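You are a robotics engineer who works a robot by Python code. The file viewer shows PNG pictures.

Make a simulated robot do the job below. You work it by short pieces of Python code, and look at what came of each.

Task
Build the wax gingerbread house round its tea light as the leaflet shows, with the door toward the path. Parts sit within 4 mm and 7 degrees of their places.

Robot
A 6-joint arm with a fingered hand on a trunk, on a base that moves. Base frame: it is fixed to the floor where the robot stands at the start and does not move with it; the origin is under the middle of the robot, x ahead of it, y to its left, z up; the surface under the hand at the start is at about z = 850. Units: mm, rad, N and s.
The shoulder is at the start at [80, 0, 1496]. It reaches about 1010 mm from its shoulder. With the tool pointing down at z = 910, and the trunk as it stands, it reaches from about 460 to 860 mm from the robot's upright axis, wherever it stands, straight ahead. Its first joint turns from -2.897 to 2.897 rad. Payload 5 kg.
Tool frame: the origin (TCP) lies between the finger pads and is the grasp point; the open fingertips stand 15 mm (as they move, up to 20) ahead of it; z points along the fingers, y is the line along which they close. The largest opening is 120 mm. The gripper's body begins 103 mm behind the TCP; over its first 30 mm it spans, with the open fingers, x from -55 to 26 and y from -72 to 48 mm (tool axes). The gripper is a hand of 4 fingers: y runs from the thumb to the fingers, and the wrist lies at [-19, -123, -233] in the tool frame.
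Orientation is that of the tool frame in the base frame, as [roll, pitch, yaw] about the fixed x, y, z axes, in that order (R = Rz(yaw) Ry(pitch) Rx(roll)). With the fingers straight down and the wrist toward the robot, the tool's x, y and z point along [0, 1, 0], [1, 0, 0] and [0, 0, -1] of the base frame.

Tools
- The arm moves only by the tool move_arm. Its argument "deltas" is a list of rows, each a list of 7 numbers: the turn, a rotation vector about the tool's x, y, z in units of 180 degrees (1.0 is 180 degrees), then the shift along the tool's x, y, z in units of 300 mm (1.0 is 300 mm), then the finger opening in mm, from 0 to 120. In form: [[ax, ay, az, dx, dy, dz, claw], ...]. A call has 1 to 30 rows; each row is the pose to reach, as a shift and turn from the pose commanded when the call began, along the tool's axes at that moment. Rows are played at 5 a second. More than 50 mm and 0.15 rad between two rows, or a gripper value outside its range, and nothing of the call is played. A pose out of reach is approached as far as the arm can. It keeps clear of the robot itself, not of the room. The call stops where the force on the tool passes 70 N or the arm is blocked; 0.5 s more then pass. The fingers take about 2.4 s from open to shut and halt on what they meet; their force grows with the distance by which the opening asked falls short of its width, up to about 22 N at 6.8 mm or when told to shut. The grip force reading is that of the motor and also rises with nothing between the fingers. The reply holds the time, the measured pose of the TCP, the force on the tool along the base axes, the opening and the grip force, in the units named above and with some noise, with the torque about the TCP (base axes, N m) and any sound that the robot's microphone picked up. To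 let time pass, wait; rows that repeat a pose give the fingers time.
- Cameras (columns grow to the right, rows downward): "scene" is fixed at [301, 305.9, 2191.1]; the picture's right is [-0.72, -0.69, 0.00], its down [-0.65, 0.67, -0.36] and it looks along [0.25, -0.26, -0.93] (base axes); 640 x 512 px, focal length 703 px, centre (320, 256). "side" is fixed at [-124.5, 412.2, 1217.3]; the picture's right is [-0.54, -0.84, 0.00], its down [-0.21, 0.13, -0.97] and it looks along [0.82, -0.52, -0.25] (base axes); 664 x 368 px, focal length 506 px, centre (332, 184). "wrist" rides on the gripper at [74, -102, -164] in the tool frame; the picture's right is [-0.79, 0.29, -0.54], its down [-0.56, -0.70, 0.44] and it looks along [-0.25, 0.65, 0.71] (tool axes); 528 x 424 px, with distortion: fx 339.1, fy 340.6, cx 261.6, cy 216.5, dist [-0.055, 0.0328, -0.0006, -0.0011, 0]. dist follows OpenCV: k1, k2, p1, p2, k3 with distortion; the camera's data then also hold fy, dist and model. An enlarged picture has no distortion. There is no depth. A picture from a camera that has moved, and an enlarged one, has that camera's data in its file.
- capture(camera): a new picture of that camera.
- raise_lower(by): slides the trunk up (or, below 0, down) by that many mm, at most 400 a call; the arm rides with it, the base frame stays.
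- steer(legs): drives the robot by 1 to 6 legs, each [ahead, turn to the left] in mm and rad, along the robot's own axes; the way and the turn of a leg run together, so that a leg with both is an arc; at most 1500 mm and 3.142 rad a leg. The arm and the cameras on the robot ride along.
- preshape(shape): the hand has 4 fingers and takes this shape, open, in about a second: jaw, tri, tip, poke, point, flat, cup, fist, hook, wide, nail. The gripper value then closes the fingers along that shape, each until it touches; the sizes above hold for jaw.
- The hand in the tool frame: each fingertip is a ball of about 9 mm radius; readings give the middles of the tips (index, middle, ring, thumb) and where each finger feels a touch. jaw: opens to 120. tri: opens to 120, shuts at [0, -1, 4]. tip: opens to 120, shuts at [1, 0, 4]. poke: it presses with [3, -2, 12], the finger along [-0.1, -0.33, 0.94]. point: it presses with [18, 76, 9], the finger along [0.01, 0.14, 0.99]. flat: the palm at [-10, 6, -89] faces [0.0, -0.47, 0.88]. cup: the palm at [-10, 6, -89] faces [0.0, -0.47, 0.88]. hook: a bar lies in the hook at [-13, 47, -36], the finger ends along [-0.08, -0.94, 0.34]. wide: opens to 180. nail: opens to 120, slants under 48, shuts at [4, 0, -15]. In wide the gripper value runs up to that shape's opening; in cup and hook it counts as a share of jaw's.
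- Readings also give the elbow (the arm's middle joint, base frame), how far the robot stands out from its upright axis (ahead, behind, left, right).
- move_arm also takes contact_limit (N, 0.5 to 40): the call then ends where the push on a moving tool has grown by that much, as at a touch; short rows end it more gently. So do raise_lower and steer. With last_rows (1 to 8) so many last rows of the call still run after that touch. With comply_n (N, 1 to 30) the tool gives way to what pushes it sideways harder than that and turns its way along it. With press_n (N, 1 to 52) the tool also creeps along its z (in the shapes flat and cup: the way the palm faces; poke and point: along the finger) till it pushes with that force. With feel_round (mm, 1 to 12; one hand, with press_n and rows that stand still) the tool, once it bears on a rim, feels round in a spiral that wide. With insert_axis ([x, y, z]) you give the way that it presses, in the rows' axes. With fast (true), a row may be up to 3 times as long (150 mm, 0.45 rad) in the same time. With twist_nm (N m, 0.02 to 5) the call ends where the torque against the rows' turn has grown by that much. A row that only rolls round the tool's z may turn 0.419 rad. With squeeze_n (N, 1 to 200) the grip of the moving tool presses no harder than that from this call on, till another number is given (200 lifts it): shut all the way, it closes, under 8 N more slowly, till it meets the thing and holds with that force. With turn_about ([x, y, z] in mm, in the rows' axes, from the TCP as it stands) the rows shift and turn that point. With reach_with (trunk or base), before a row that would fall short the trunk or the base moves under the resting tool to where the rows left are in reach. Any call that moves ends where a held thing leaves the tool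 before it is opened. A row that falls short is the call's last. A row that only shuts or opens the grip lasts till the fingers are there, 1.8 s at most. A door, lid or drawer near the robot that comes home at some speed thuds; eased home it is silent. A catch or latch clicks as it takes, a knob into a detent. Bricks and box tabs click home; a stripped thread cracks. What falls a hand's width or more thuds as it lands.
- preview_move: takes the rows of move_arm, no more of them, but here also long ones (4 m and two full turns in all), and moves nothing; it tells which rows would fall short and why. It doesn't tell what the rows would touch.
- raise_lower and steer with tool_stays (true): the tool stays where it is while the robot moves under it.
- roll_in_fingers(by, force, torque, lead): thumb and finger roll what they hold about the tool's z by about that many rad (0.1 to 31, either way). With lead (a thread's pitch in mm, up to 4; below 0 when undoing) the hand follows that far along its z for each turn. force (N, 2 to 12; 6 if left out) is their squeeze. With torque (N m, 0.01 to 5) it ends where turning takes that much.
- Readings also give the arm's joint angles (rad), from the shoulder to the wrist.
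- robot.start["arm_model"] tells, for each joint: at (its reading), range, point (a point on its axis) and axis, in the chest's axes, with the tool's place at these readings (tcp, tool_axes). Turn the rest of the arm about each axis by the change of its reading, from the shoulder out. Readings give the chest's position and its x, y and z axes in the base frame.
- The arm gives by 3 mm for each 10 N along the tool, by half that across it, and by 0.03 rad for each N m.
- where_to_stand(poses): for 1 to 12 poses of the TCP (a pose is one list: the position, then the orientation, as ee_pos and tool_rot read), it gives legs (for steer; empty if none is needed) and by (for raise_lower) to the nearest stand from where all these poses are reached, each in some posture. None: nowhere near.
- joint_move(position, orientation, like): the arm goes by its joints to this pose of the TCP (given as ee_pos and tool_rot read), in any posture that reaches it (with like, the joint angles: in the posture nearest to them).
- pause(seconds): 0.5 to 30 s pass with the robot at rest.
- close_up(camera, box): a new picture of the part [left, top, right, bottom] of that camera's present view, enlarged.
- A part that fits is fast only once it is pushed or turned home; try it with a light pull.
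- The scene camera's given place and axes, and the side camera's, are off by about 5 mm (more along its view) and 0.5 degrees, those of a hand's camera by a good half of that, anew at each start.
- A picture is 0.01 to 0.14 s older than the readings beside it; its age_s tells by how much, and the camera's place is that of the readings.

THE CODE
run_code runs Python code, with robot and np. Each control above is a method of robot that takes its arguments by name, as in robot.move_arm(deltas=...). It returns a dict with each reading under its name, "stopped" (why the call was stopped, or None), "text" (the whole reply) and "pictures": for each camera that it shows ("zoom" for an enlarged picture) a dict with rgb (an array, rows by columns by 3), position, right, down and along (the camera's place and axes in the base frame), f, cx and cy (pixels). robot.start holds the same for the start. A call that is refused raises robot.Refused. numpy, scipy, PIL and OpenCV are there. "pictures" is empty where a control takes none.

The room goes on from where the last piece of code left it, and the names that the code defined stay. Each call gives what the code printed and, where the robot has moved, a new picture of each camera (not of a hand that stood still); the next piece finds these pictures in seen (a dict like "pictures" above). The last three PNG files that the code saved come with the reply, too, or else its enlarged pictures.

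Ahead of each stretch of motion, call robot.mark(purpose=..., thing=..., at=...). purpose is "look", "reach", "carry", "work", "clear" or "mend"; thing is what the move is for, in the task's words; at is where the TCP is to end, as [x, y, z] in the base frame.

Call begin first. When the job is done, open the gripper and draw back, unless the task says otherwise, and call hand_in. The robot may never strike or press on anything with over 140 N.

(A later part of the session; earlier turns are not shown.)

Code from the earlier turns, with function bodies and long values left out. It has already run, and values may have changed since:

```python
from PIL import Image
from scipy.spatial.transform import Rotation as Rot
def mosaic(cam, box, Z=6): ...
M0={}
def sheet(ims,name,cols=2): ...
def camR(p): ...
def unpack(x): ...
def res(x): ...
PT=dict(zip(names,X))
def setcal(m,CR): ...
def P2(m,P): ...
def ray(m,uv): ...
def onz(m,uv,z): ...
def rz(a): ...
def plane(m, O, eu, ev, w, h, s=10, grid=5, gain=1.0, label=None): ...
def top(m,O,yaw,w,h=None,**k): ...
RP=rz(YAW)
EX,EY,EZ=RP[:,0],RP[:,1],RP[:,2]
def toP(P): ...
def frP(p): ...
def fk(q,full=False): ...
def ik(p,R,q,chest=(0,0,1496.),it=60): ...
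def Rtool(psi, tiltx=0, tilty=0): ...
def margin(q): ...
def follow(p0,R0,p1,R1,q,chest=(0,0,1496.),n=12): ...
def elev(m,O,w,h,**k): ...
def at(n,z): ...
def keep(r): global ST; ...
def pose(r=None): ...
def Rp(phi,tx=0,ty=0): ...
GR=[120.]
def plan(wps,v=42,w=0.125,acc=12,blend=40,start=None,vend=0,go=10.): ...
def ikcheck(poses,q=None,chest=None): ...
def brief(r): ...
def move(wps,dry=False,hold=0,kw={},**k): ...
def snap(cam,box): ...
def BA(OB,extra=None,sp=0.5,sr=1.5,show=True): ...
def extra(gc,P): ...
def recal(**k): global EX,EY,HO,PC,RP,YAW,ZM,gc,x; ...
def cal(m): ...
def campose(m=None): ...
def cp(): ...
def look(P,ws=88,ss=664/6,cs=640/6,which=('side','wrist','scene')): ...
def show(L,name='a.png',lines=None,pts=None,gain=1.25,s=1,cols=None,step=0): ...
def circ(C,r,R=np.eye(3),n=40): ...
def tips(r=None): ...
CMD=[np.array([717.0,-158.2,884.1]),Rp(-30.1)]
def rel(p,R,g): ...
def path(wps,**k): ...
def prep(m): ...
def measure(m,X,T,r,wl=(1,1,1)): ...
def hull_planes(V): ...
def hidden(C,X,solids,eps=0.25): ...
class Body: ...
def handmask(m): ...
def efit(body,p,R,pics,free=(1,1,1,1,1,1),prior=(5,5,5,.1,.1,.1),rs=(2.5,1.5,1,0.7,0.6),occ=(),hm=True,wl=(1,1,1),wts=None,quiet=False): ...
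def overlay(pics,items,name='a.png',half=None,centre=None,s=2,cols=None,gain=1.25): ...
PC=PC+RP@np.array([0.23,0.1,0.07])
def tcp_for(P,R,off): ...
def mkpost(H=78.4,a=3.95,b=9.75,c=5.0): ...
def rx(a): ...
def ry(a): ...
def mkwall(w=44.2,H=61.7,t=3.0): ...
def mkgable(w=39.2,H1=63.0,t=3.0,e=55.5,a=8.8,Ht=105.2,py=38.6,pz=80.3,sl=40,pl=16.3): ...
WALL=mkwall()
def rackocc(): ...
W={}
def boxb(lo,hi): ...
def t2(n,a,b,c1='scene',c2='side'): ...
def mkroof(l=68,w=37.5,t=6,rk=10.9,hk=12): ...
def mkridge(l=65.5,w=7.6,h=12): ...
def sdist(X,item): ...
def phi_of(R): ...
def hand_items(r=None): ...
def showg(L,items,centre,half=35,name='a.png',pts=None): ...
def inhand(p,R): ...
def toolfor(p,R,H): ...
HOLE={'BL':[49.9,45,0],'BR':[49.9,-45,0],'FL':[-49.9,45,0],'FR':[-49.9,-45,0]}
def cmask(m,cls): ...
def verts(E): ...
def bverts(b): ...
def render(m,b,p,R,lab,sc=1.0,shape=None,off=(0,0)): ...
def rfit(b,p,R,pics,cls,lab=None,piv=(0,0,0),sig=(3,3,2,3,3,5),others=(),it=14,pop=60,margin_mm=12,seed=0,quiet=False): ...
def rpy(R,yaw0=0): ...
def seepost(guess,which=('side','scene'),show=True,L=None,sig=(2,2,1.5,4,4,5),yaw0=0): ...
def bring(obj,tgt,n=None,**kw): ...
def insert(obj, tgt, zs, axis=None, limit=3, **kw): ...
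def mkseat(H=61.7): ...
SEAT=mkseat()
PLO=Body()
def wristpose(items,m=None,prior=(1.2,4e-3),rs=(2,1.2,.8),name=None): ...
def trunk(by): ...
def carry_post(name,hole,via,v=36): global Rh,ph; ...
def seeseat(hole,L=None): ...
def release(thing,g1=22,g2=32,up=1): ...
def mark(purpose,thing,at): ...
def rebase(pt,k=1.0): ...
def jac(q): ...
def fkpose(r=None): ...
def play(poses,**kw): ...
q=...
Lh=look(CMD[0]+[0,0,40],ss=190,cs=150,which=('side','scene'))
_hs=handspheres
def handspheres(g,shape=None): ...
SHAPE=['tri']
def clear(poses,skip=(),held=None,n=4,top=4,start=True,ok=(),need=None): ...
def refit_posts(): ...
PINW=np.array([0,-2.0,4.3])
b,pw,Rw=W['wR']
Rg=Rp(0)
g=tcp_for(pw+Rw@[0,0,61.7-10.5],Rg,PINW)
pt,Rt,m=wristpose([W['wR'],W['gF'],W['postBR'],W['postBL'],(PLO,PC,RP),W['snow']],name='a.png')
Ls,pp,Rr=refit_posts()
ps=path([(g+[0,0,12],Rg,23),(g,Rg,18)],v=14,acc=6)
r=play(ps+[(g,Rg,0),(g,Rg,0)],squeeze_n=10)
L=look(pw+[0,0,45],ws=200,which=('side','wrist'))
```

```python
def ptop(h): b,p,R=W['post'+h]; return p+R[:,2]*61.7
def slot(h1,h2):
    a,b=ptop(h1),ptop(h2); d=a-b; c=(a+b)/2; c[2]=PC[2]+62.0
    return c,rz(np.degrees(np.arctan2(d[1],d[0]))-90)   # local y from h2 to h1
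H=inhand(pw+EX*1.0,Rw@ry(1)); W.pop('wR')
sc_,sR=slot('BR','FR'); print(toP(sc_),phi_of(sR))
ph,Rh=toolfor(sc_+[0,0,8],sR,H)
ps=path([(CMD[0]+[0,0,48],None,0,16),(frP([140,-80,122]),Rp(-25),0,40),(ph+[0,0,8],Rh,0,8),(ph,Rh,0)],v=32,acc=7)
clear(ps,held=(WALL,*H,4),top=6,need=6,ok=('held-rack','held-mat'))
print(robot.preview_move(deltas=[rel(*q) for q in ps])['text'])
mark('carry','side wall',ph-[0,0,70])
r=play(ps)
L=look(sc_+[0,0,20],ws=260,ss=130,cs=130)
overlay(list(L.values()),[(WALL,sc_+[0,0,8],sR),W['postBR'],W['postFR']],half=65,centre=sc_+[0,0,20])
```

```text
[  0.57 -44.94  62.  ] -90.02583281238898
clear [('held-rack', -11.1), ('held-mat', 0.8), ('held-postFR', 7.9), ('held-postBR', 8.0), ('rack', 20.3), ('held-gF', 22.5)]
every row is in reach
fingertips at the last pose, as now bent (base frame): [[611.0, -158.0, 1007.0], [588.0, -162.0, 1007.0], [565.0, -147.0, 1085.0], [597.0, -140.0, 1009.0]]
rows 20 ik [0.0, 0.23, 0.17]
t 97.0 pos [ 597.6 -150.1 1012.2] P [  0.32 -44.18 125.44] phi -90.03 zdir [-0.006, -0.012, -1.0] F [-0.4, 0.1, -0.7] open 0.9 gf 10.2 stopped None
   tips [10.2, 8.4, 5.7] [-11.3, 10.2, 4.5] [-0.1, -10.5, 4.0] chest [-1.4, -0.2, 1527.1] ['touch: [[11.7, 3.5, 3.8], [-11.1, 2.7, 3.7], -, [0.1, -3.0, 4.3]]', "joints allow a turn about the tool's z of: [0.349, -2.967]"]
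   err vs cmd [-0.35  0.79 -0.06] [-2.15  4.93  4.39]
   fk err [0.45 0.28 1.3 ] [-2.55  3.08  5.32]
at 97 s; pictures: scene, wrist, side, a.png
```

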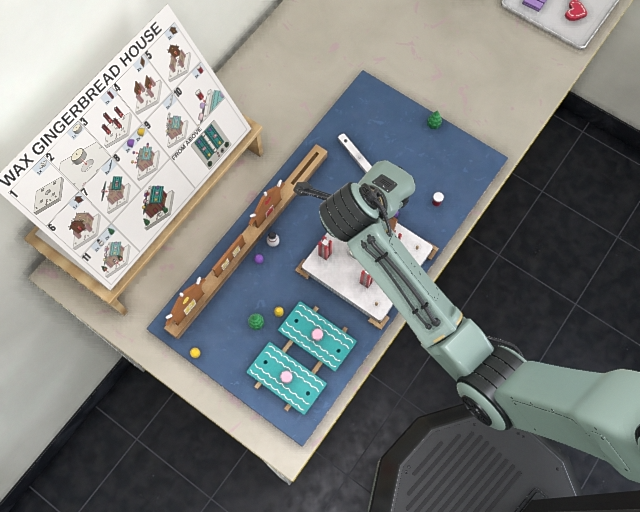

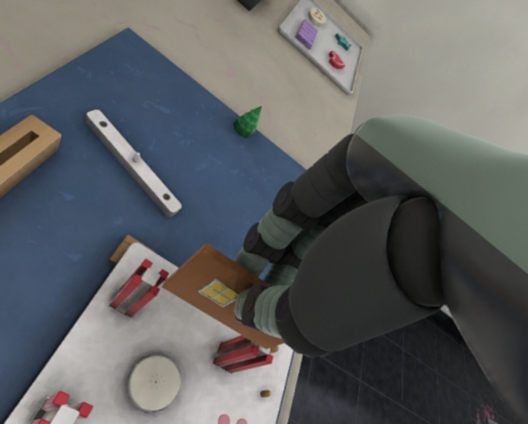

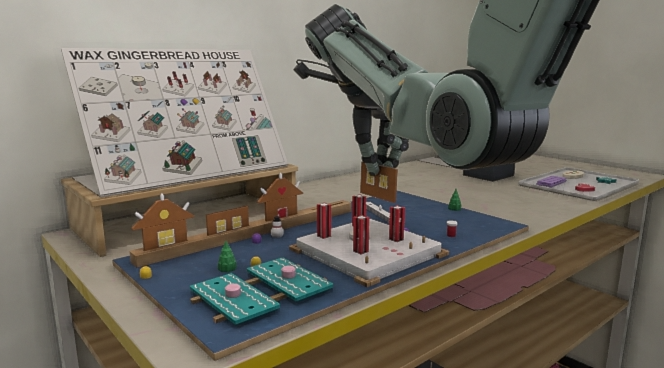

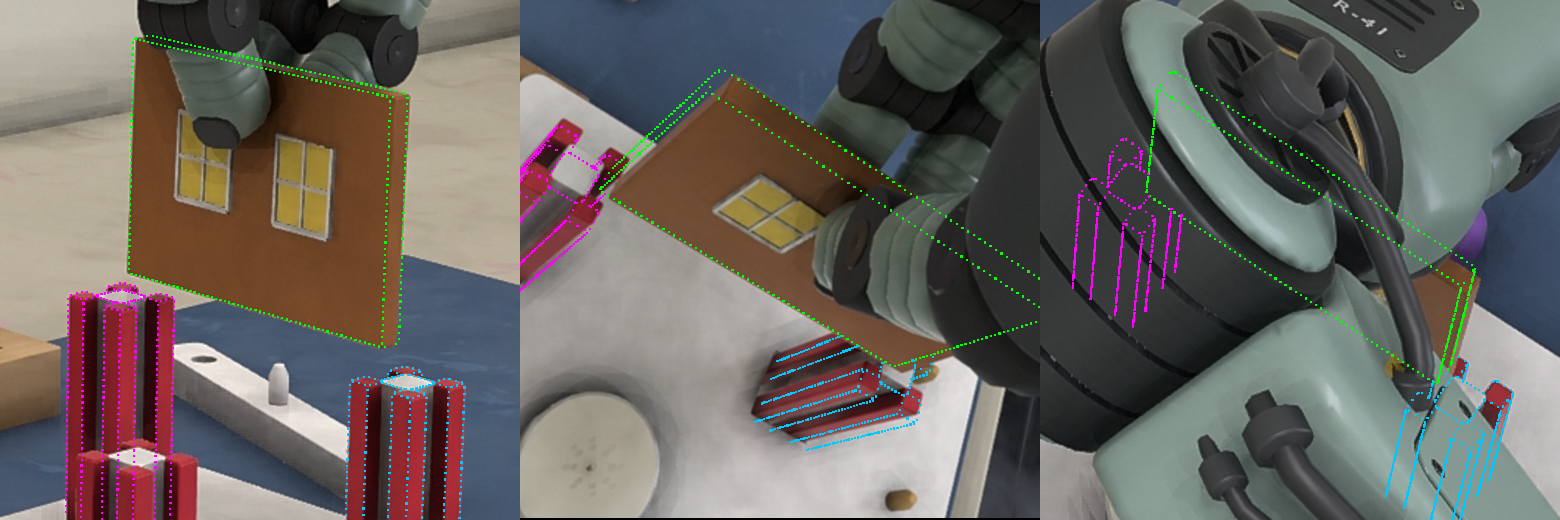

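```python
def wsolids(item):
    b,p,R=item; return [np.c_[E[:,:3]@R.T,E[:,3]-(E[:,:3]@R.T)@p] for E in b.solids]
PLP=[pp.copy(),Rr.copy()]
PLE=Body()
for a,b in [((72.7,-88),(72.7,88)),((-116.6,-88),(-116.6,88)),((-110,94.7),(66,94.7)),((-110,-94.7),(66,-94.7))]: PLE.seg([*a,0],[*b,0],2)
for n in ('dot0','dot1','dot2'): PLE.ring(toP(PT[n])*[1,1,0]+[0,0,0.45],5.85)
def statics(ks=None): return [W[k] for k in W if (k.startswith('post') or k in('ridge','wR','wL','gF','gB','wallR','wallL','gabB','gabF','chim','snow') or (ks and k in ks))]+[(PLE,*PLP)]
def seeheld(body,guess,centre,cls='brown',lab=None,ws=260,ss=120,cs=120,use=('side','wrist','scene'),sig=(1.5,1.5,1,1.5,1.5,1.5),piv=(0,0,50),half=62,L=None,rs=(1.5,1,.7,.5),wl=(0.8,1.3,1.3),hide=()):
    L=L or look(centre,ws=ws,ss=ss,cs=cs,which=use)
    if 'wrist' in use:
        W['_held']=[body,*guess]
        try: pt,Rt,_=wristpose([i for i in statics() if i is not W['_held']],m=L['wrist'],prior=(1.5,5e-3),rs=(3.5,2.5,1.5,.9,.6))
        finally: W.pop('_held')
    pics=[L[c] for c in use]; q=guess
    if cls:
        oth=[W[k] for k in W if k.startswith(('post','wall','gab','rack','wL','wR','gF','gB'))]
        q=rfit(body,*guess,pics,cls,lab=lab,piv=piv,sig=sig,others=oth,it=12,pop=50,margin_mm=8)
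    occ=sum([wsolids(W[k]) for k in W if k.startswith(('post','wall','gab')) or k in hide],[])
    q=efit(body,*q,pics,rs=rs,wl=wl,occ=occ,wts={'wrist':0.8})
    overlay(pics,[(body,*q)]+[W[k] for k in W if k.startswith(('post',))],half=half,centre=centre)
    return q,L
def slot_err(q,sc_,sR,w):
    p,R=q; e=[((p+R@[0,s*w,0])-sc_)@sR-[0,s*w,0] for s in (1,-1)]
    print('bottom corners (across, along, up):',e[0],e[1],'rot',np.degrees(Rot.from_matrix(sR.T@R).as_rotvec()))
q,L=seeheld(WALL,(sc_+[0,0,8],sR),sc_+[0,0,20],L=L); slot_err(q,sc_,sR,44.2)
```

```text
wrist fit 625 / 733 tool P [ -1.72 -44.42 125.7 ] vs CMD [-2.28  0.59  0.2 ] rot [-0.09  5.36  5.89] vs read [-2.04 -0.24  0.26] vs given [-0.42  1.71 -0.76]
region P [ -0.06 -43.73  70.88] score -1724
fit P [  0.79 -44.2   69.99] rot deg (plate axes) [  1.43   1.47 -90.18] ['side 159/207', 'wrist 4/192', 'scene 33/85']
bottom corners (across, along, up): [-0.62  0.22  7.97] [-0.87  0.22  8.02] rot [-0.02  1.85 -0.16]
at 97 s; pictures: a.png
```

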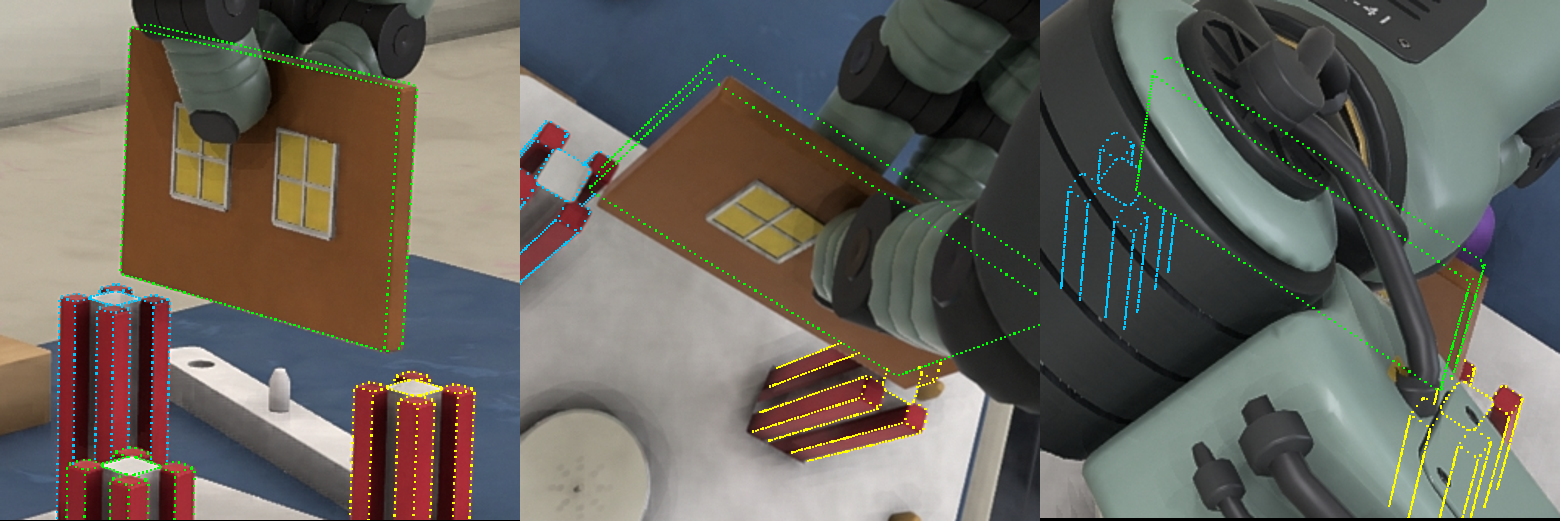

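```python
def score(body,p,R,pics,occ=(),wl=(1,1,1),tol=0.35):
    out=[]
    for m in pics:
        X,T=body.samples((m['C']-p)@R); Xw=X@R.T+p; Tw=T@R.T; k=m['f']/np.linalg.norm(p-m['C'])
        v=~hidden(m['C'],Xw,occ) if len(occ) else np.ones(len(X),bool)
        u=np.clip(P2(m,Xw).astype(int),0,np.array(m['rgb'].shape[1::-1])-1); v&=~handmask(m)[u[:,1],u[:,0]]
        if v.sum()==0: out.append(0); continue
        q,n,w=measure(m,Xw[v],Tw[v],max(1.8,0.7*k),wl); e=np.sum((P2(m,Xw[v])-q)*n,1)/k
        out.append(float((w*np.exp(-0.5*(e/tol)**2)).sum()))
    return np.array(out)
def multifit(body,guess,pics,occ=(),wl=(0.8,1.3,1.3),ds=(-6,-4.5,-3,-1.5,0,1.5,3,4.5,6),rs=(2,1.4,1,.7,.5),**k):
    d=guess[0]-M0['side']['C']; d/=np.linalg.norm(d); res=[]
    for s in ds:
        q=efit(body,guess[0]+d*s,guess[1],pics,rs=rs,wl=wl,occ=occ,quiet=True,**k); sc=score(body,*q,pics,occ,wl); res.append((sc.sum(),s,sc,q))
    res.sort(key=lambda a:-a[0])
    for t,s,sc,q in res[:3]: print('  start',s,'score',np.round(sc),'P',toP(q[0]))
    return res[0][3]
pics=list(L.values()); occ=sum([wsolids(W[k]) for k in W if k.startswith('post')],[])
q=multifit(WALL,q,pics,occ); slot_err(q,sc_,sR,44.2)
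overlay(pics,[(WALL,*q),W['postBR'],W['postFR']],half=62,centre=sc_+[0,0,20])
sheet([Image.fromarray((np.dstack([cmask(m,'brown'),cmask(m,'red'),handmask(m)])*255).astype(np.uint8)) for m in pics],'b.png',3)
```

```text
start -6 score [137. 124.  50.] P [ -2.34 -41.58  71.09]
  start -3 score [137. 124.  50.] P [ -2.33 -41.59  71.08]
  start -4.5 score [137. 124.  50.] P [ -2.33 -41.59  71.08]
bottom corners (across, along, up): [-3.24 -2.91  9.08] [-3.47 -2.9   9.09] rot [-0.01  0.85 -0.15]
at 97 s; pictures: a.png, b.png
```

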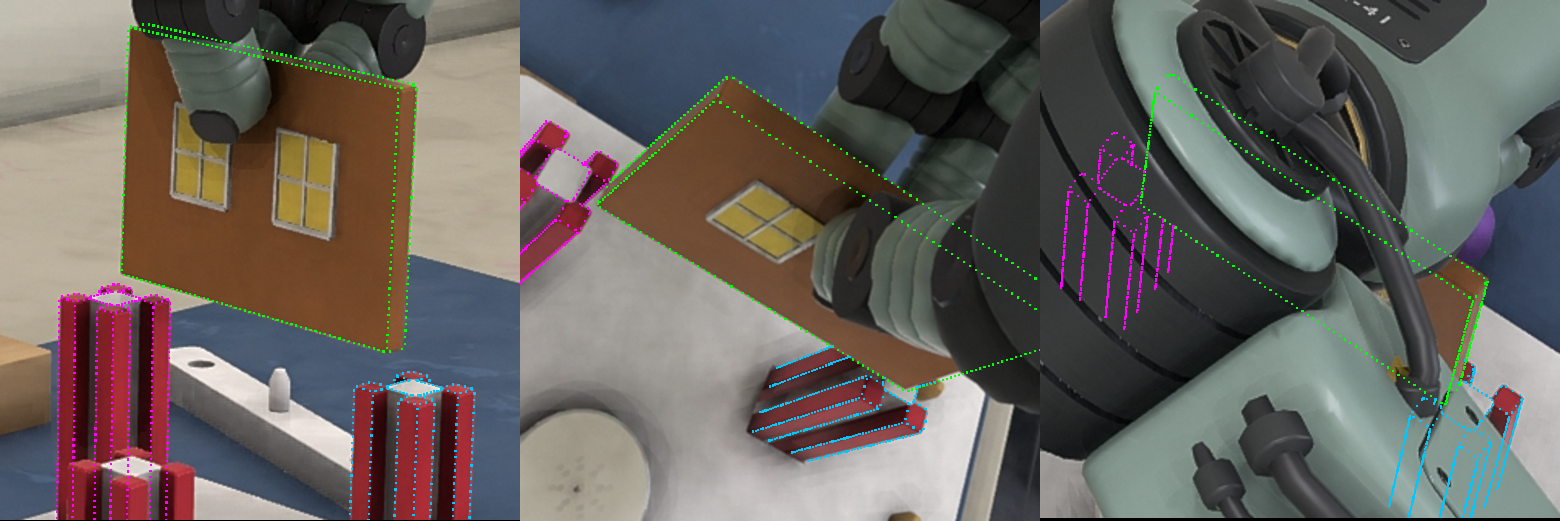

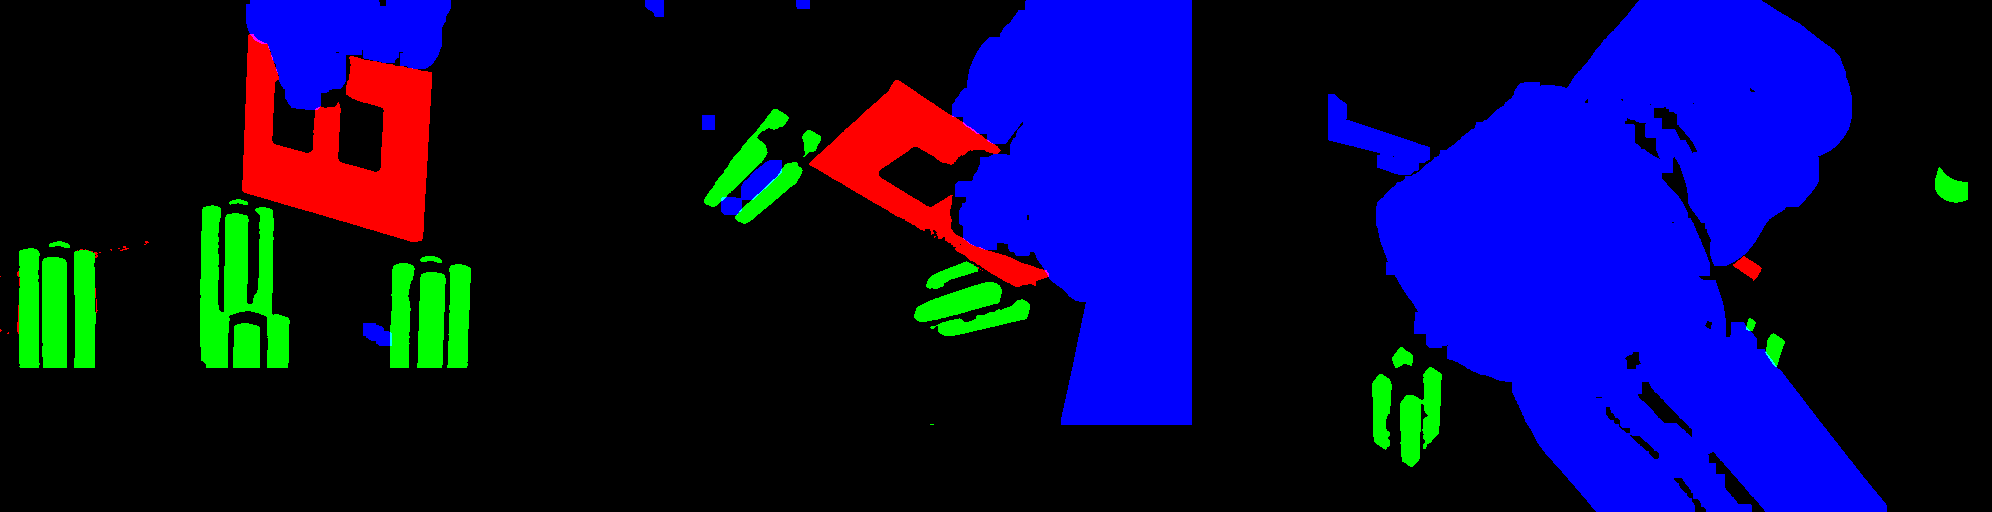

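```python
def seeheld(body,guess,centre,ws=260,ss=120,cs=120,use=('side','wrist','scene'),half=62,L=None,wl=(0.8,1.3,1.3),hide=(),ds=(-6,-4.5,-3,-1.5,0,1.5,3,4.5,6),cls=None,lab=None,piv=(0,0,50),sig=(1.5,1.5,1,2,2,2),rs=(2,1.4,1,.7,.5),extra=(),**k):
    L=L or look(centre,ws=ws,ss=ss,cs=cs,which=use)
    if 'wrist' in use:
        st=statics(); W['_held']=[body,*guess]
        try: pt,Rt,_=wristpose(st,m=L['wrist'],prior=(1.5,5e-3),rs=(3.5,2.5,1.5,.9,.6)); L['wrist']['tool']=(pt,Rt)
        finally: W.pop('_held')
    pics=[L[c] for c in use]
    if cls:
        oth=[W[k] for k in W if k.startswith(('post','wall','gab','rack','wL','wR','gF','gB','roof','gum'))]
        guess=rfit(body,*guess,pics,cls,lab=lab,piv=piv,sig=sig,others=oth,it=16,pop=50,margin_mm=8)
    occ=sum([wsolids(W[k]) for k in W if k.startswith(('post','wall','gab')) or k in hide],[])
    q=multifit(body,guess,pics,occ,wl,ds,rs,**k)
    overlay(pics,[(body,*q)]+[W[k] for k in W if k.startswith(('post',)) and not extra]+list(extra),half=half,centre=centre)
    return q,L
tg=(sc_+[0,0,2.5],sR)
r=bring(q,tg,n=3)
q,L=seeheld(WALL,tg,sc_+[0,0,20],ds=(-3,-1.5,0,1.5,3)); slot_err(q,sc_,sR,44.2)
```

```text
rows 3 ik [0.0, 0.24, 0.01]
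t 97.9 pos [ 601.3 -151.9 1005.3] P [  3.74 -46.46 118.54] phi -89.91 zdir [-0.002, -0.02, -1.0] F [0.5, 0.5, -0.2] open 0.9 gf 9.8 stopped None
   tips [10.2, 8.4, 5.7] [-11.3, 10.2, 4.5] [-0.1, -10.5, 4.0] chest [-1.3, -0.2, 1527.1] ['touch: [[11.0, 3.0, 5.0], [-10.9, 3.8, 4.0], -, [0.1, -3.5, 4.5]]', "joints allow a turn about the tool's z of: [0.524, -2.967]"]
   err vs cmd [ 0.13  1.11 -0.42] [5.16 2.08 3.82]
   fk err [1.07 0.99 0.12] [ 6.19 -0.57  5.08]
wrist fit 593 / 697 tool P [  1.67 -46.59 118.47] vs CMD [-1.8   0.96 -0.49] rot [7.89 2.59 3.72] vs read [-2.07 -0.13 -0.07] vs given [-1.72  1.27  0.26]
  start 3 score [134. 128.  58.] P [  1.36 -44.16  63.92]
  start 1.5 score [134. 128.  58.] P [  1.36 -44.16  63.91]
  start 0 score [134. 128.  58.] P [  1.36 -44.16  63.91]
bottom corners (across, along, up): [-0.83  0.79  2.12] [-0.75  0.79  1.71] rot [0.27 0.42 0.05]
at 98 s; pictures: scene, wrist, side, a.png
```

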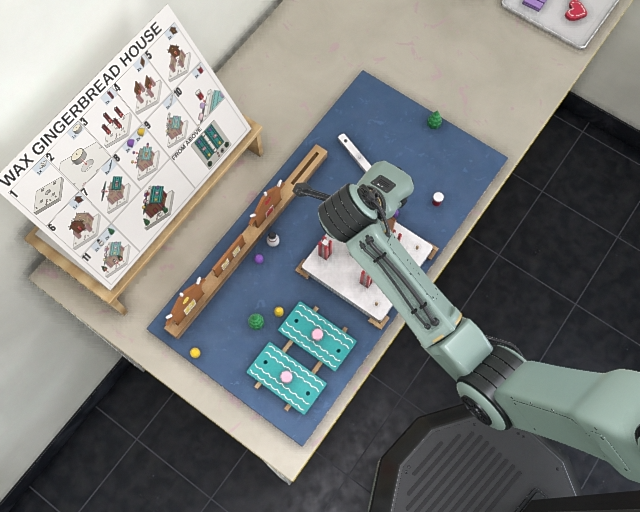

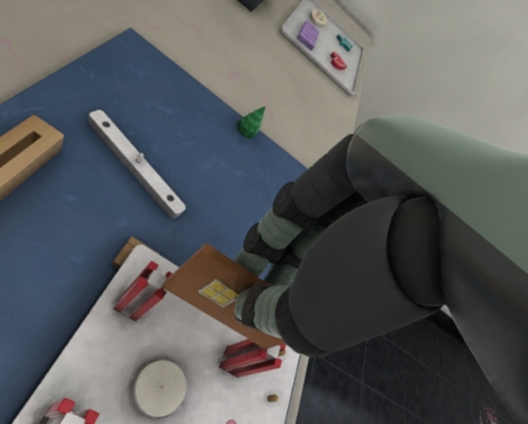

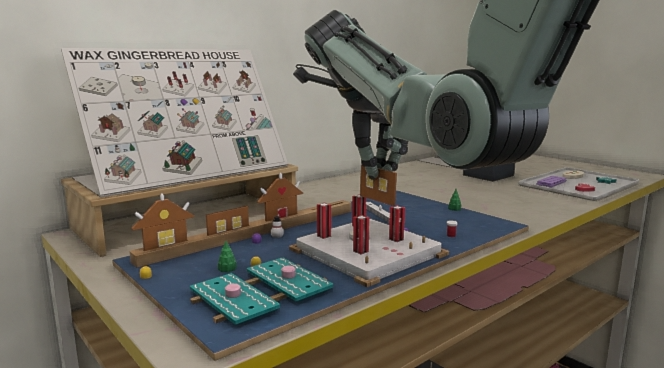

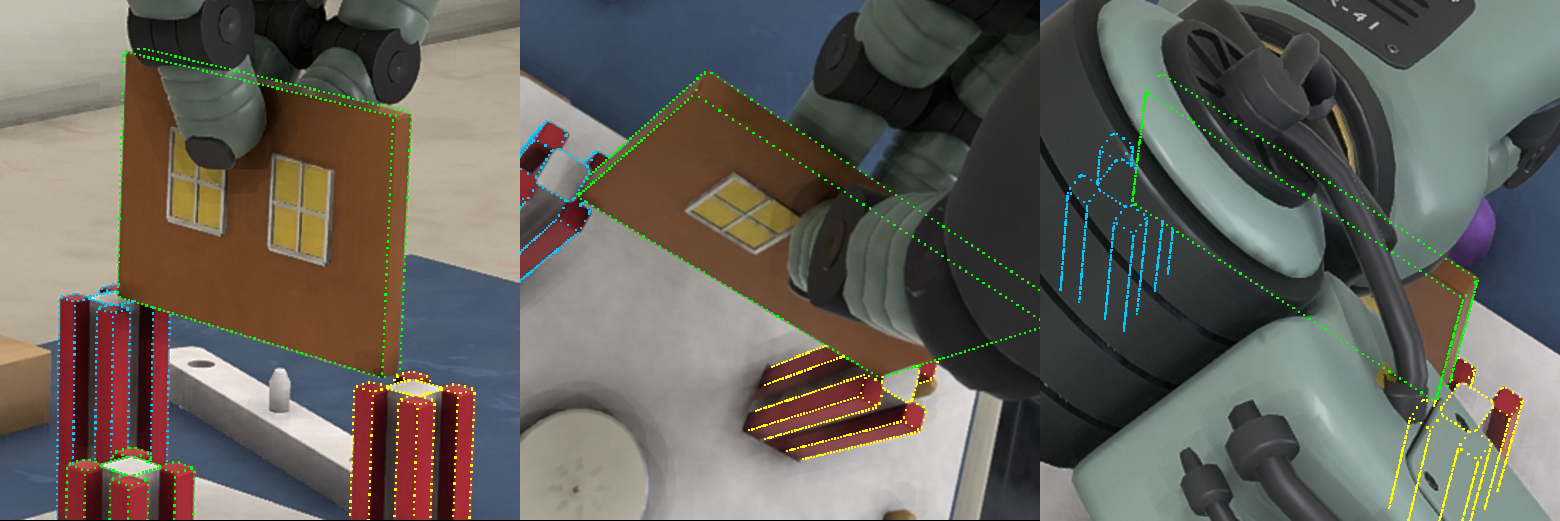

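```python
ZW=[1.5,0.9,0,-1.2,-2.8,-5,-8.5,-13,-18,-23,-28,-33,-38,-43,-48,-52.5,-56,-58.5,-60.3,-61.6,-62.6]
r=insert(q,(sc_+RP@[0.15,0.15,0],sR),ZW,limit=3)
zb=-62 if not r['stopped'] else -62+max(0,(CMD[0][2]-(toolfor(sc_-[0,0,62],sR,inhand(*q))[0][2]*0+PC[2]+55.5)))
L=look(sc_+[0,0,-20],ws=260,ss=120,cs=120)
overlay(list(L.values()),[(WALL,sc_+[0,0,-62],sR)],half=62,centre=sc_+[0,0,-20])
```

```text
rows 21 ik [0.0, 0.26, 0.02]
t 102.5 pos [ 601.5 -153.9  942.7] P [  3.67 -48.47  55.94] phi -89.91 zdir [-0.001, -0.031, -1.0] F [-0.4, -0.5, 1.2] open 0.0 gf 10.2 stopped None
   tips [12.3, 9.7, 6.1] [-11.2, 8.5, 5.4] [-0.1, -10.5, 4.0] chest [-1.6, -0.2, 1527.1] ['touch: [[11.5, 2.2, 5.1], [-11.0, 1.5, 4.3], -, [0.8, -4.6, 3.2]]', "joints allow a turn about the tool's z of: [1.745, -3.84]"]
   err vs cmd [ 0.68 -0.6   1.48] [ 2.26 -4.04  4.76]
   fk err [1.21 0.77 1.74] [ 0.95 -4.05  5.12]
at 103 s; pictures: scene, wrist, side, a.png
```

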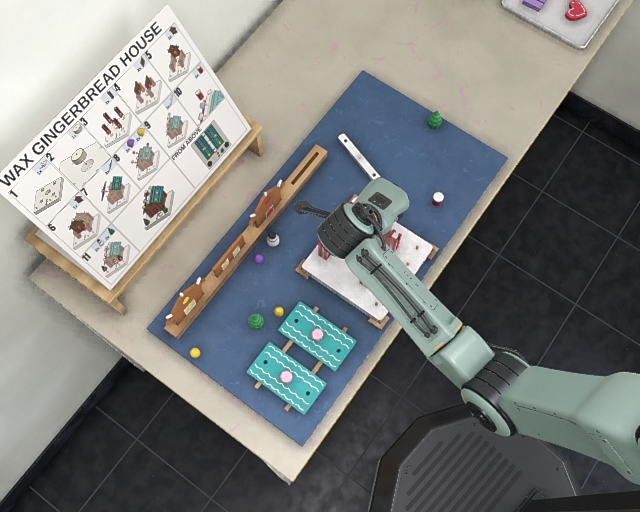

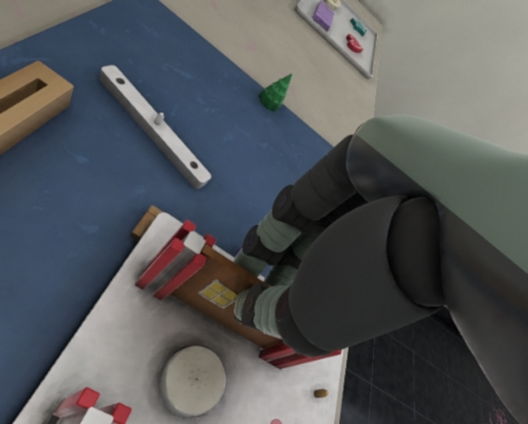

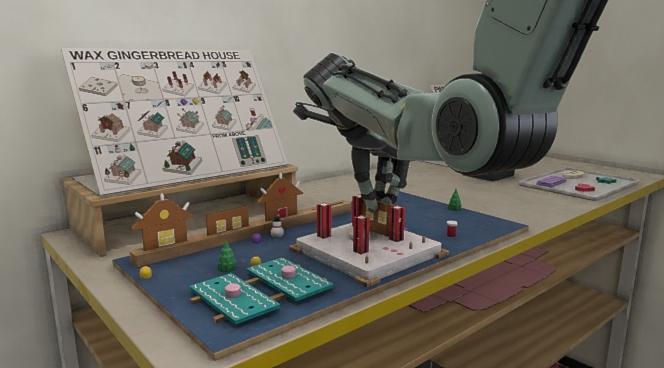

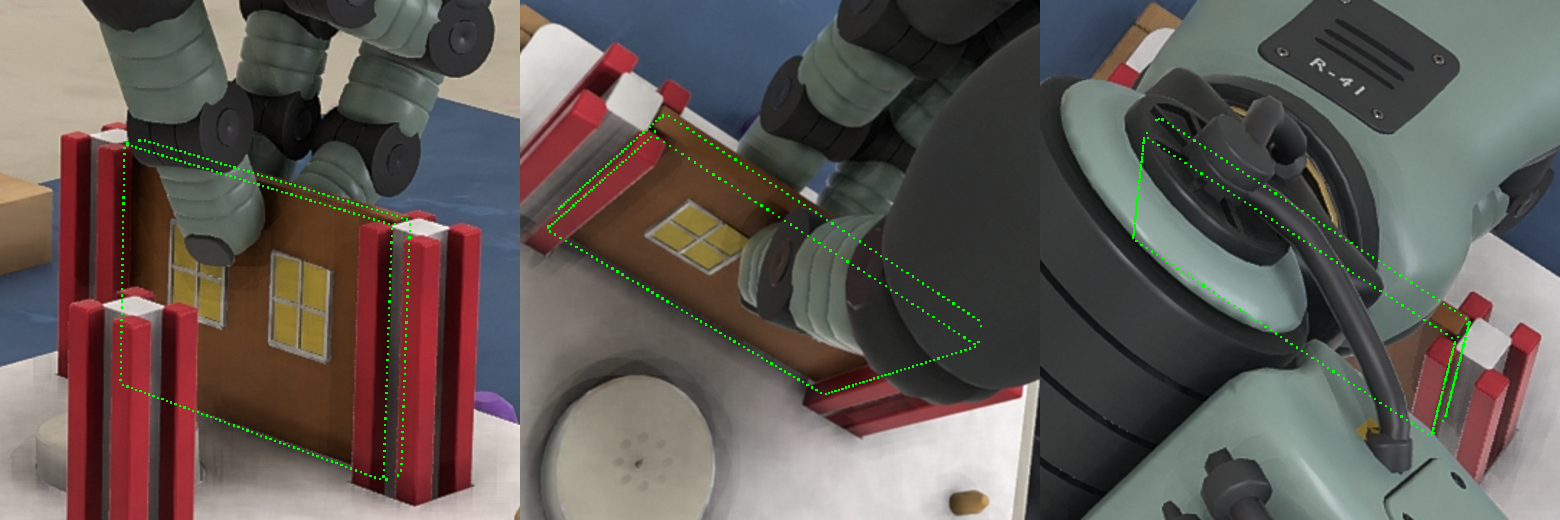

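```python
W['wallR']=[WALL,sc_-[0,0,62],sR]
CMD[0]=CMD[0]+[0,0,1.0]*np.array([0,0,0])
release('side wall',12,24,up=2)
PINW=np.array([0,-1.0,4.3])
b,pw,Rw=W['wL']; Rg=Rp(0); g=tcp_for(pw+Rw@[0,0,61.7-10.5],Rg,PINW)
ps=path([(CMD[0]+[0,0,48],None,26,20),(frP([120,125,112]),Rp(-30),26,40),(g+[0,0,52],Rg,26,18),(g+[0,0,24],Rg,26)])
clear(ps,need=5,top=6); mark('reach','side wall',g)
r=play(ps)
pt,Rt,m=wristpose([W['wL'],W['gB'],W['pM'],W['yL'],W['treeL']],name='a.png',rs=(3.5,2.5,1.5,.9,.6))
Ls,pp,Rr=refit_posts(); PLP[:]=[pp,Rr]
overlay(list(Ls.values()),[W['wallR']]+[W['post'+h] for h in HOLE],'b.png',half=90,centre=PC+[0,0,30])
```

```text
rows 2 ik [0.0, 0.4, 0.01]
t 104.2 pos [ 600.3 -151.7  943. ] P [  2.78 -46.13  56.24] phi -90.03 zdir [-0.003, -0.03, -1.0] F [0.2, -0.3, -0.1] open 21.7 gf 0.0 stopped None
   tips [12.1, 21.3, 5.1] [-11.0, 21.0, 4.9] [-0.1, -21.6, 4.4] chest [-1.4, -0.2, 1527.1] ["joints allow a turn about the tool's z of: [1.047, -4.014]"]
   err vs cmd [-0.52  1.6  -0.22] [ 2.98 -1.93  2.75]
   fk err [0.81 0.86 0.35] [ 1.37 -3.13  4.09]
clear [('wallR', 7.6), ('wL', 10.2), ('postBR', 16.1), ('postFR', 20.3), ('postBL', 28.5), ('stand', 31.4)]
rows 18 ik [0.0, 0.32, 0.13]
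t 108.2 pos [764.   84.4 943.9] P [197.09 165.49  57.14] phi 0.04 zdir [-0.006, 0.002, -1.0] F [-0.5, -0.4, 0.2] open 24.0 gf 0.0 stopped None
   tips [11.7, 22.4, 5.6] [-11.0, 22.4, 4.3] [-0.3, -23.1, 3.6] chest [-1.2, -0.2, 1527.1] ["joints allow a turn about the tool's z of: [1.396, -1.047]"]
   err vs cmd [-0.05  0.81 -0.35] [1.22 5.81 0.68]
   fk err [0.17 1.53 0.52] [1.57 5.73 0.1 ]
wrist fit 256 / 387 tool P [197.61 165.17  57.96] vs CMD [0.58 0.49 0.47] rot [-0.43  4.6  -2.94] vs read [ 0.52 -0.32  0.82] vs given [0.38 0.52 0.14]
fit P [ 0.39 -0.11  0.  ] rot deg (plate axes) [0.   0.   0.22] ['side 346/751', 'scene 237/479']
BL foot [50.84 44.57  0.23] top [50.43 44.89 61.92] yaw -0.0
BR foot [ 50.32 -44.56   0.21] top [ 50.63 -44.76  61.91] yaw -0.4
FL foot [-49.35  44.6    0.34] top [-49.48  44.81  62.04] yaw -0.9
FR foot [-49.88 -44.36   0.4 ] top [-49.59 -44.79  62.1 ] yaw 0.7
at 108 s; pictures: scene, wrist, side, a.png, b.png
```

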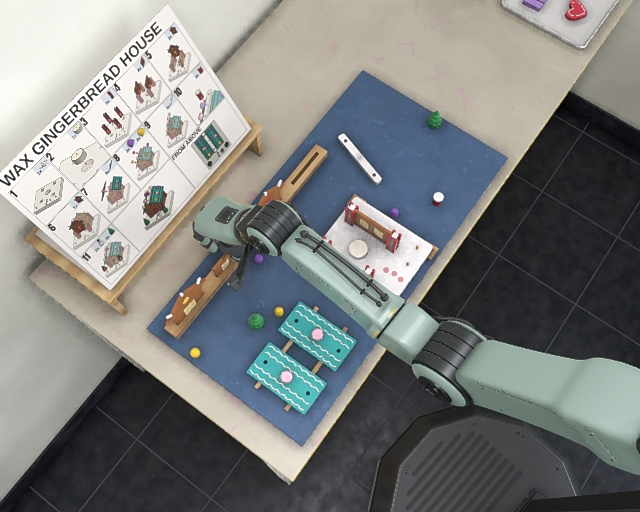

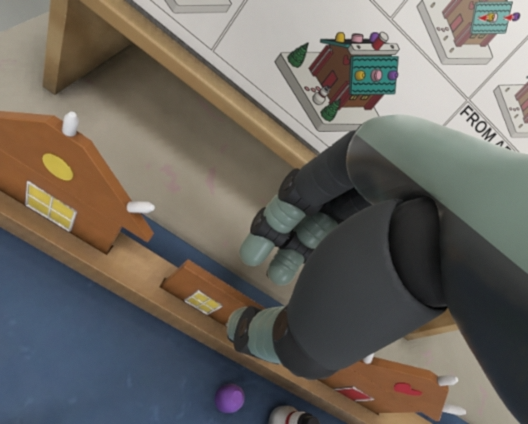

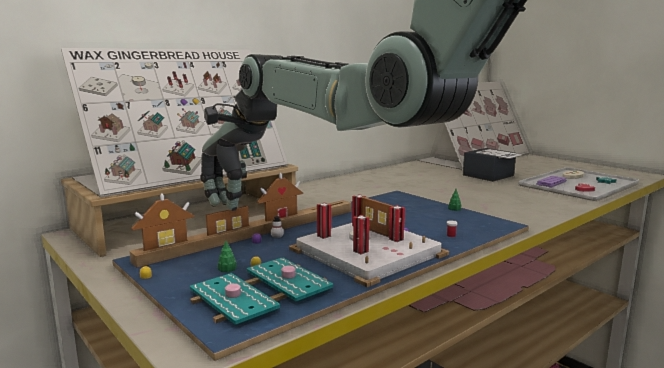

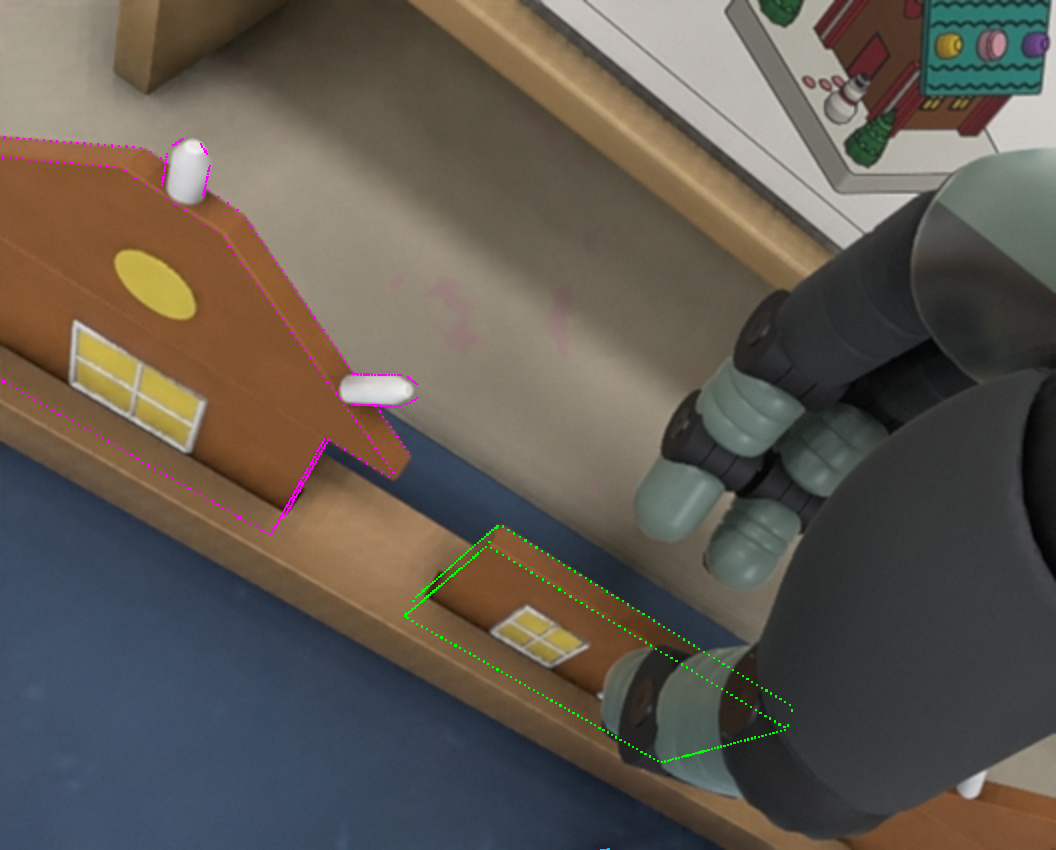

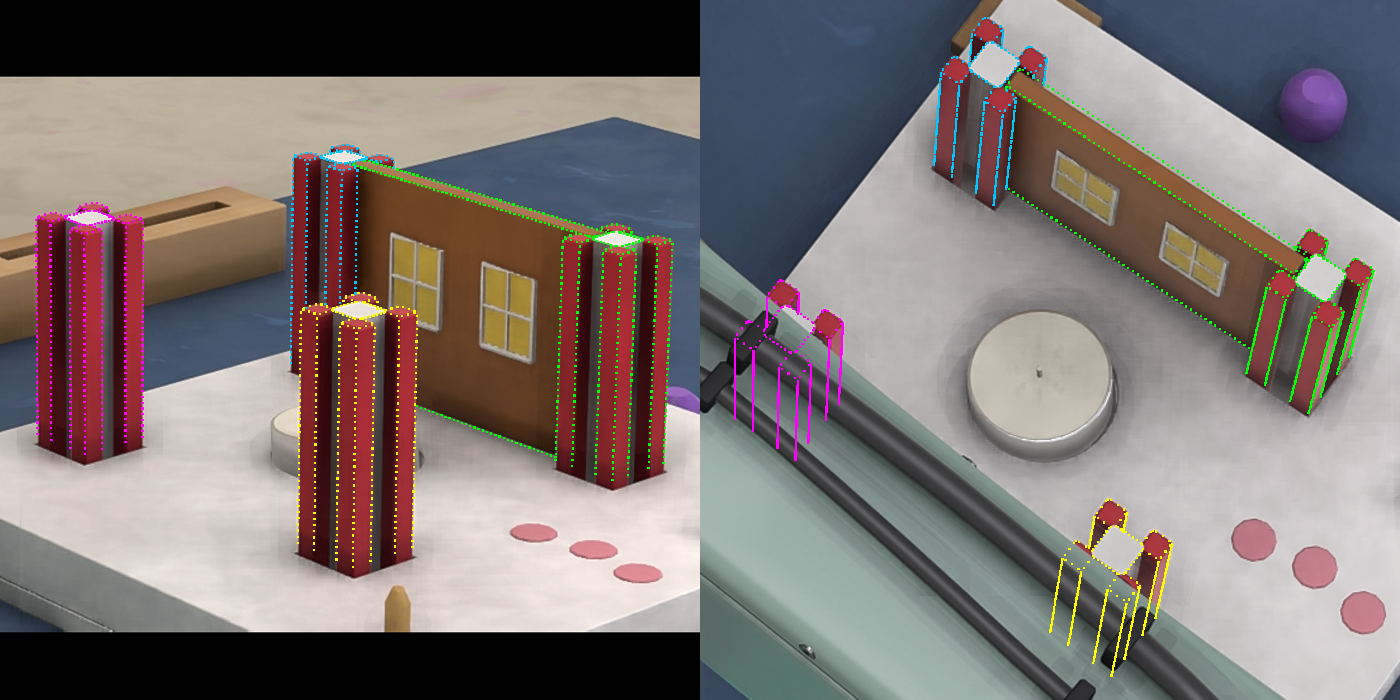

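```python
rebase(pt,0.6)
ps=path([(g+[0,0,12],Rg,23),(g,Rg,18)],v=14,acc=6)
r=play(ps+[(g,Rg,0),(g,Rg,0)],squeeze_n=10)
assert r['grasp_force']>5 and 'touch' in r
H=inhand(pw,Rw); W.pop('wL')
sc_,sR=slot('BL','FL'); print(toP(sc_),phi_of(sR))
ph,Rh=toolfor(sc_+sR@[2.3,2.4,7],sR,H)
ps=path([(CMD[0]+[0,0,48],None,0,16),(frP([135,135,122]),Rp(-20),0,40),(ph+[0,0,8],Rh,0,8),(ph,Rh,0)],v=32,acc=7)
clear(ps,held=(WALL,*H,4),top=6,need=6,ok=('held-rack','held-mat'))
print(robot.preview_move(deltas=[rel(*q) for q in ps])['text'])
mark('carry','side wall',ph-[0,0,70])
r=play(ps)
q,L=seeheld(WALL,(sc_+[0,0,8],sR),sc_+[0,0,20]); slot_err(q,sc_,sR,44.2)
```

```text
rows 7 ik [0.0, 1.0, 0.03]
t 111.1 pos [764.3  83.6 919.2] P [197.28 164.66  32.44] phi -0.08 zdir [-0.006, 0.002, -1.0] F [-0.1, 0.2, -0.1] open 2.8 gf 9.6 stopped None
   tips [10.7, 9.1, 4.5] [-11.3, 9.5, 3.9] [0.6, -11.6, 3.6] chest [-1.2, -0.1, 1527.1] ['mean force: [0.04, 0.1, 0.26]', 'touch: [[11.5, 1.6, 4.4], [-11.1, 3.1, 4.1], -, [0.0, -4.1, 1.8]]', "joints allow a turn about the tool's z of: [1.222, -0.873]"]
   err vs cmd [ 0.25  0.01 -1.05] [ 1.22  5.81 -1.32]
   fk err [ 0.43 -1.1   0.76] [ 1.03  3.62 -1.82]
[ 0.48 44.85 62.  ] -89.95495063991667
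clear [('held-rack', -11.0), ('held-mat', 0.8), ('held-postFL', 6.9), ('held-postBL', 7.1), ('held-gF', 16.4), ('rack', 20.3)]
every row is in reach
fingertips at the last pose, as now bent (base frame): [[601.0, -73.0, 1006.0], [579.0, -77.0, 1007.0], [555.0, -63.0, 1083.0], [587.0, -54.0, 1008.0]]
rows 20 ik [0.0, 0.12, 0.13]
t 115.6 pos [ 588.7  -64.7 1011. ] P [  3.13  41.64 124.24] phi -90.15 zdir [-0.006, 0.011, -1.0] F [-0.1, -0.4, -0.6] open 2.6 gf 9.9 stopped None
   tips [10.7, 9.1, 4.5] [-12.5, 10.3, 4.7] [0.6, -11.6, 3.6] chest [-1.3, -0.1, 1527.1] ['touch: [[11.5, 2.2, 5.1], [-11.9, 2.9, 4.0], -, [0.2, -4.8, 2.9]]', "joints allow a turn about the tool's z of: [0.175, -2.967]"]
   err vs cmd [ 0.23  0.17 -0.25] [-1.54  4.    0.89]
   fk err [ 0.67 -0.77 -0.54] [ 2.27  4.54 -1.52]
wrist fit 746 / 913 tool P [  1.8   42.23 124.11] vs CMD [-1.08  0.73 -0.38] rot [-3.04  4.91  0.88] vs read [-1.33  0.6  -0.13] vs given [-0.04  0.44  0.75]
  start 4.5 score [146. 109.  64.] P [ 1.72 45.37 69.15]
  start 6 score [146. 109.  64.] P [ 1.72 45.37 69.15]
  start 3 score [146. 109.  64.] P [ 1.72 45.37 69.15]
bottom corners (across, along, up): [-1.27  1.23  6.35] [0.24 1.26 7.96] rot [-1.06  2.12  0.96]
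at 116 s; pictures: scene, wrist, side, a.png
```

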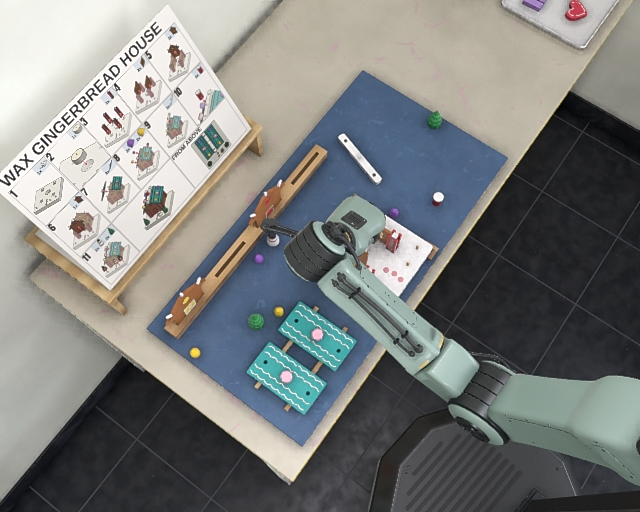

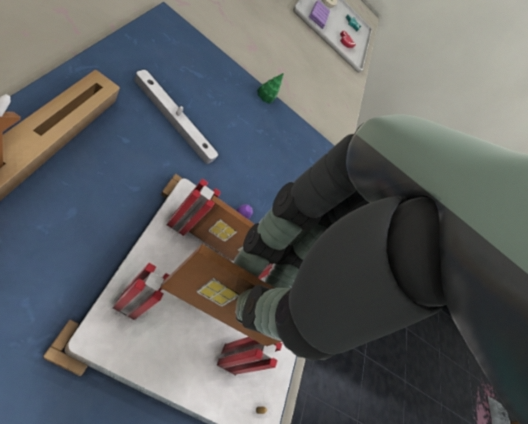

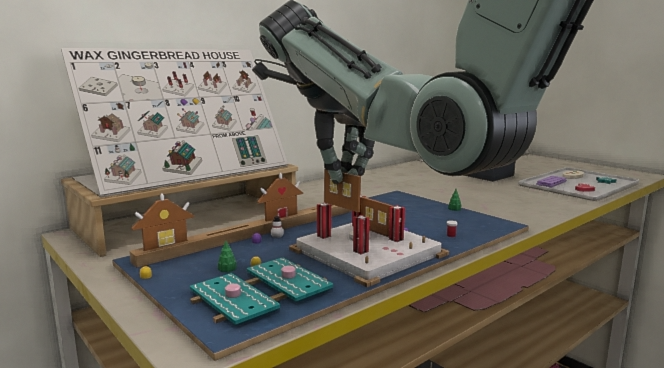

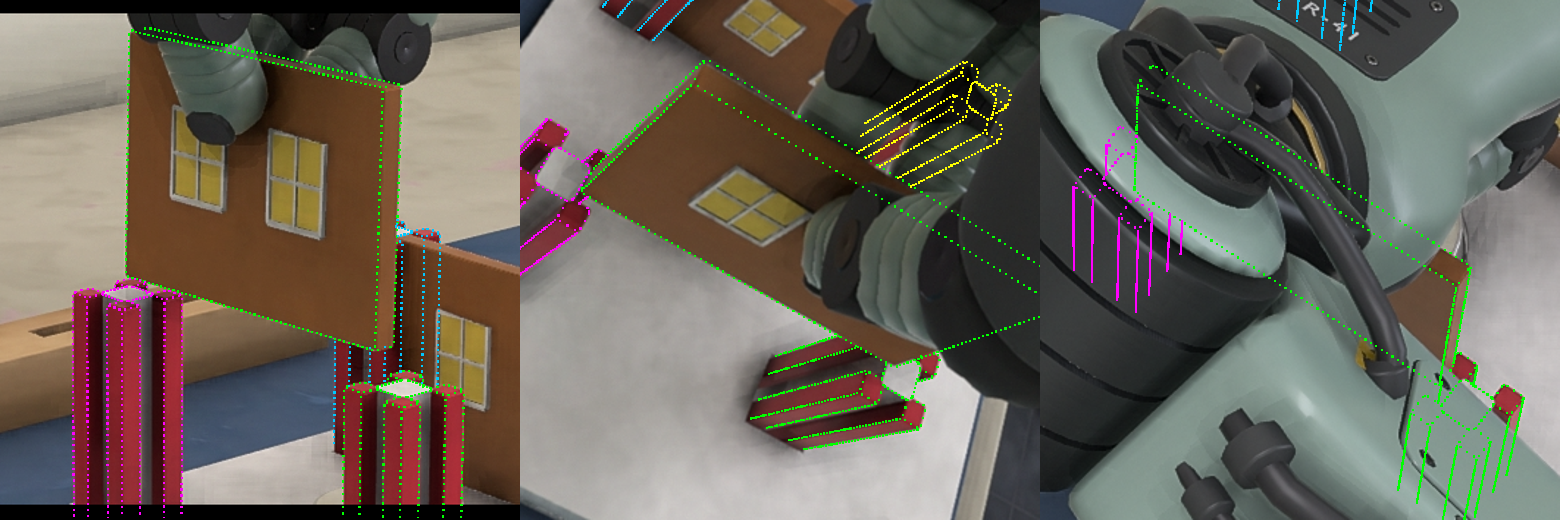

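```python
tg=(sc_+[0,0,2.5],sR)
r=bring(q,tg,n=3)
q,L=seeheld(WALL,tg,sc_+[0,0,20],ds=(-3,-1.5,0,1.5,3)); slot_err(q,sc_,sR,44.2)
```

```text
rows 3 ik [0.0, 0.13, 0.02]
t 116.6 pos [ 586.8  -62.5 1005.1] P [  1.55  44.08 118.34] phi -91.25 zdir [0.016, -0.02, -1.0] F [-0.3, -0.6, -0.8] open 2.2 gf 10.3 stopped None
   tips [10.7, 9.1, 4.5] [-12.5, 10.3, 4.7] [-1.5, -11.1, 2.3] chest [-1.2, -0.1, 1527.1] ['touch: [[10.9, 2.1, 5.1], [-12.3, 3.1, 4.0], -, [-0.4, -3.5, 3.6]]', "joints allow a turn about the tool's z of: [0.175, -2.967]"]
   err vs cmd [ 0.84  1.18 -1.61] [ 5.34  1.79 -1.51]
   fk err [ 0.15  0.58 -0.38] [ 5.48  0.07 -1.59]
wrist fit 735 / 893 tool P [ -1.29  44.21 119.59] vs CMD [-1.85  1.18 -0.37] rot [ 1.89  1.09 -2.35] vs read [-2.84  0.13  1.24] vs given [-1.59  1.27  0.94]
  start 1.5 score [137. 120.  76.] P [-1.41 46.65 64.47]
  start -1.5 score [137. 120.  76.] P [-1.42 46.65 64.47]
  start -3 score [137. 120.  76.] P [-1.42 46.65 64.47]
bottom corners (across, along, up): [-2.21 -1.9   1.75] [-1.38 -1.88  3.19] rot [-0.94  1.04  0.53]
at 117 s; pictures: scene, wrist, side, a.png
```

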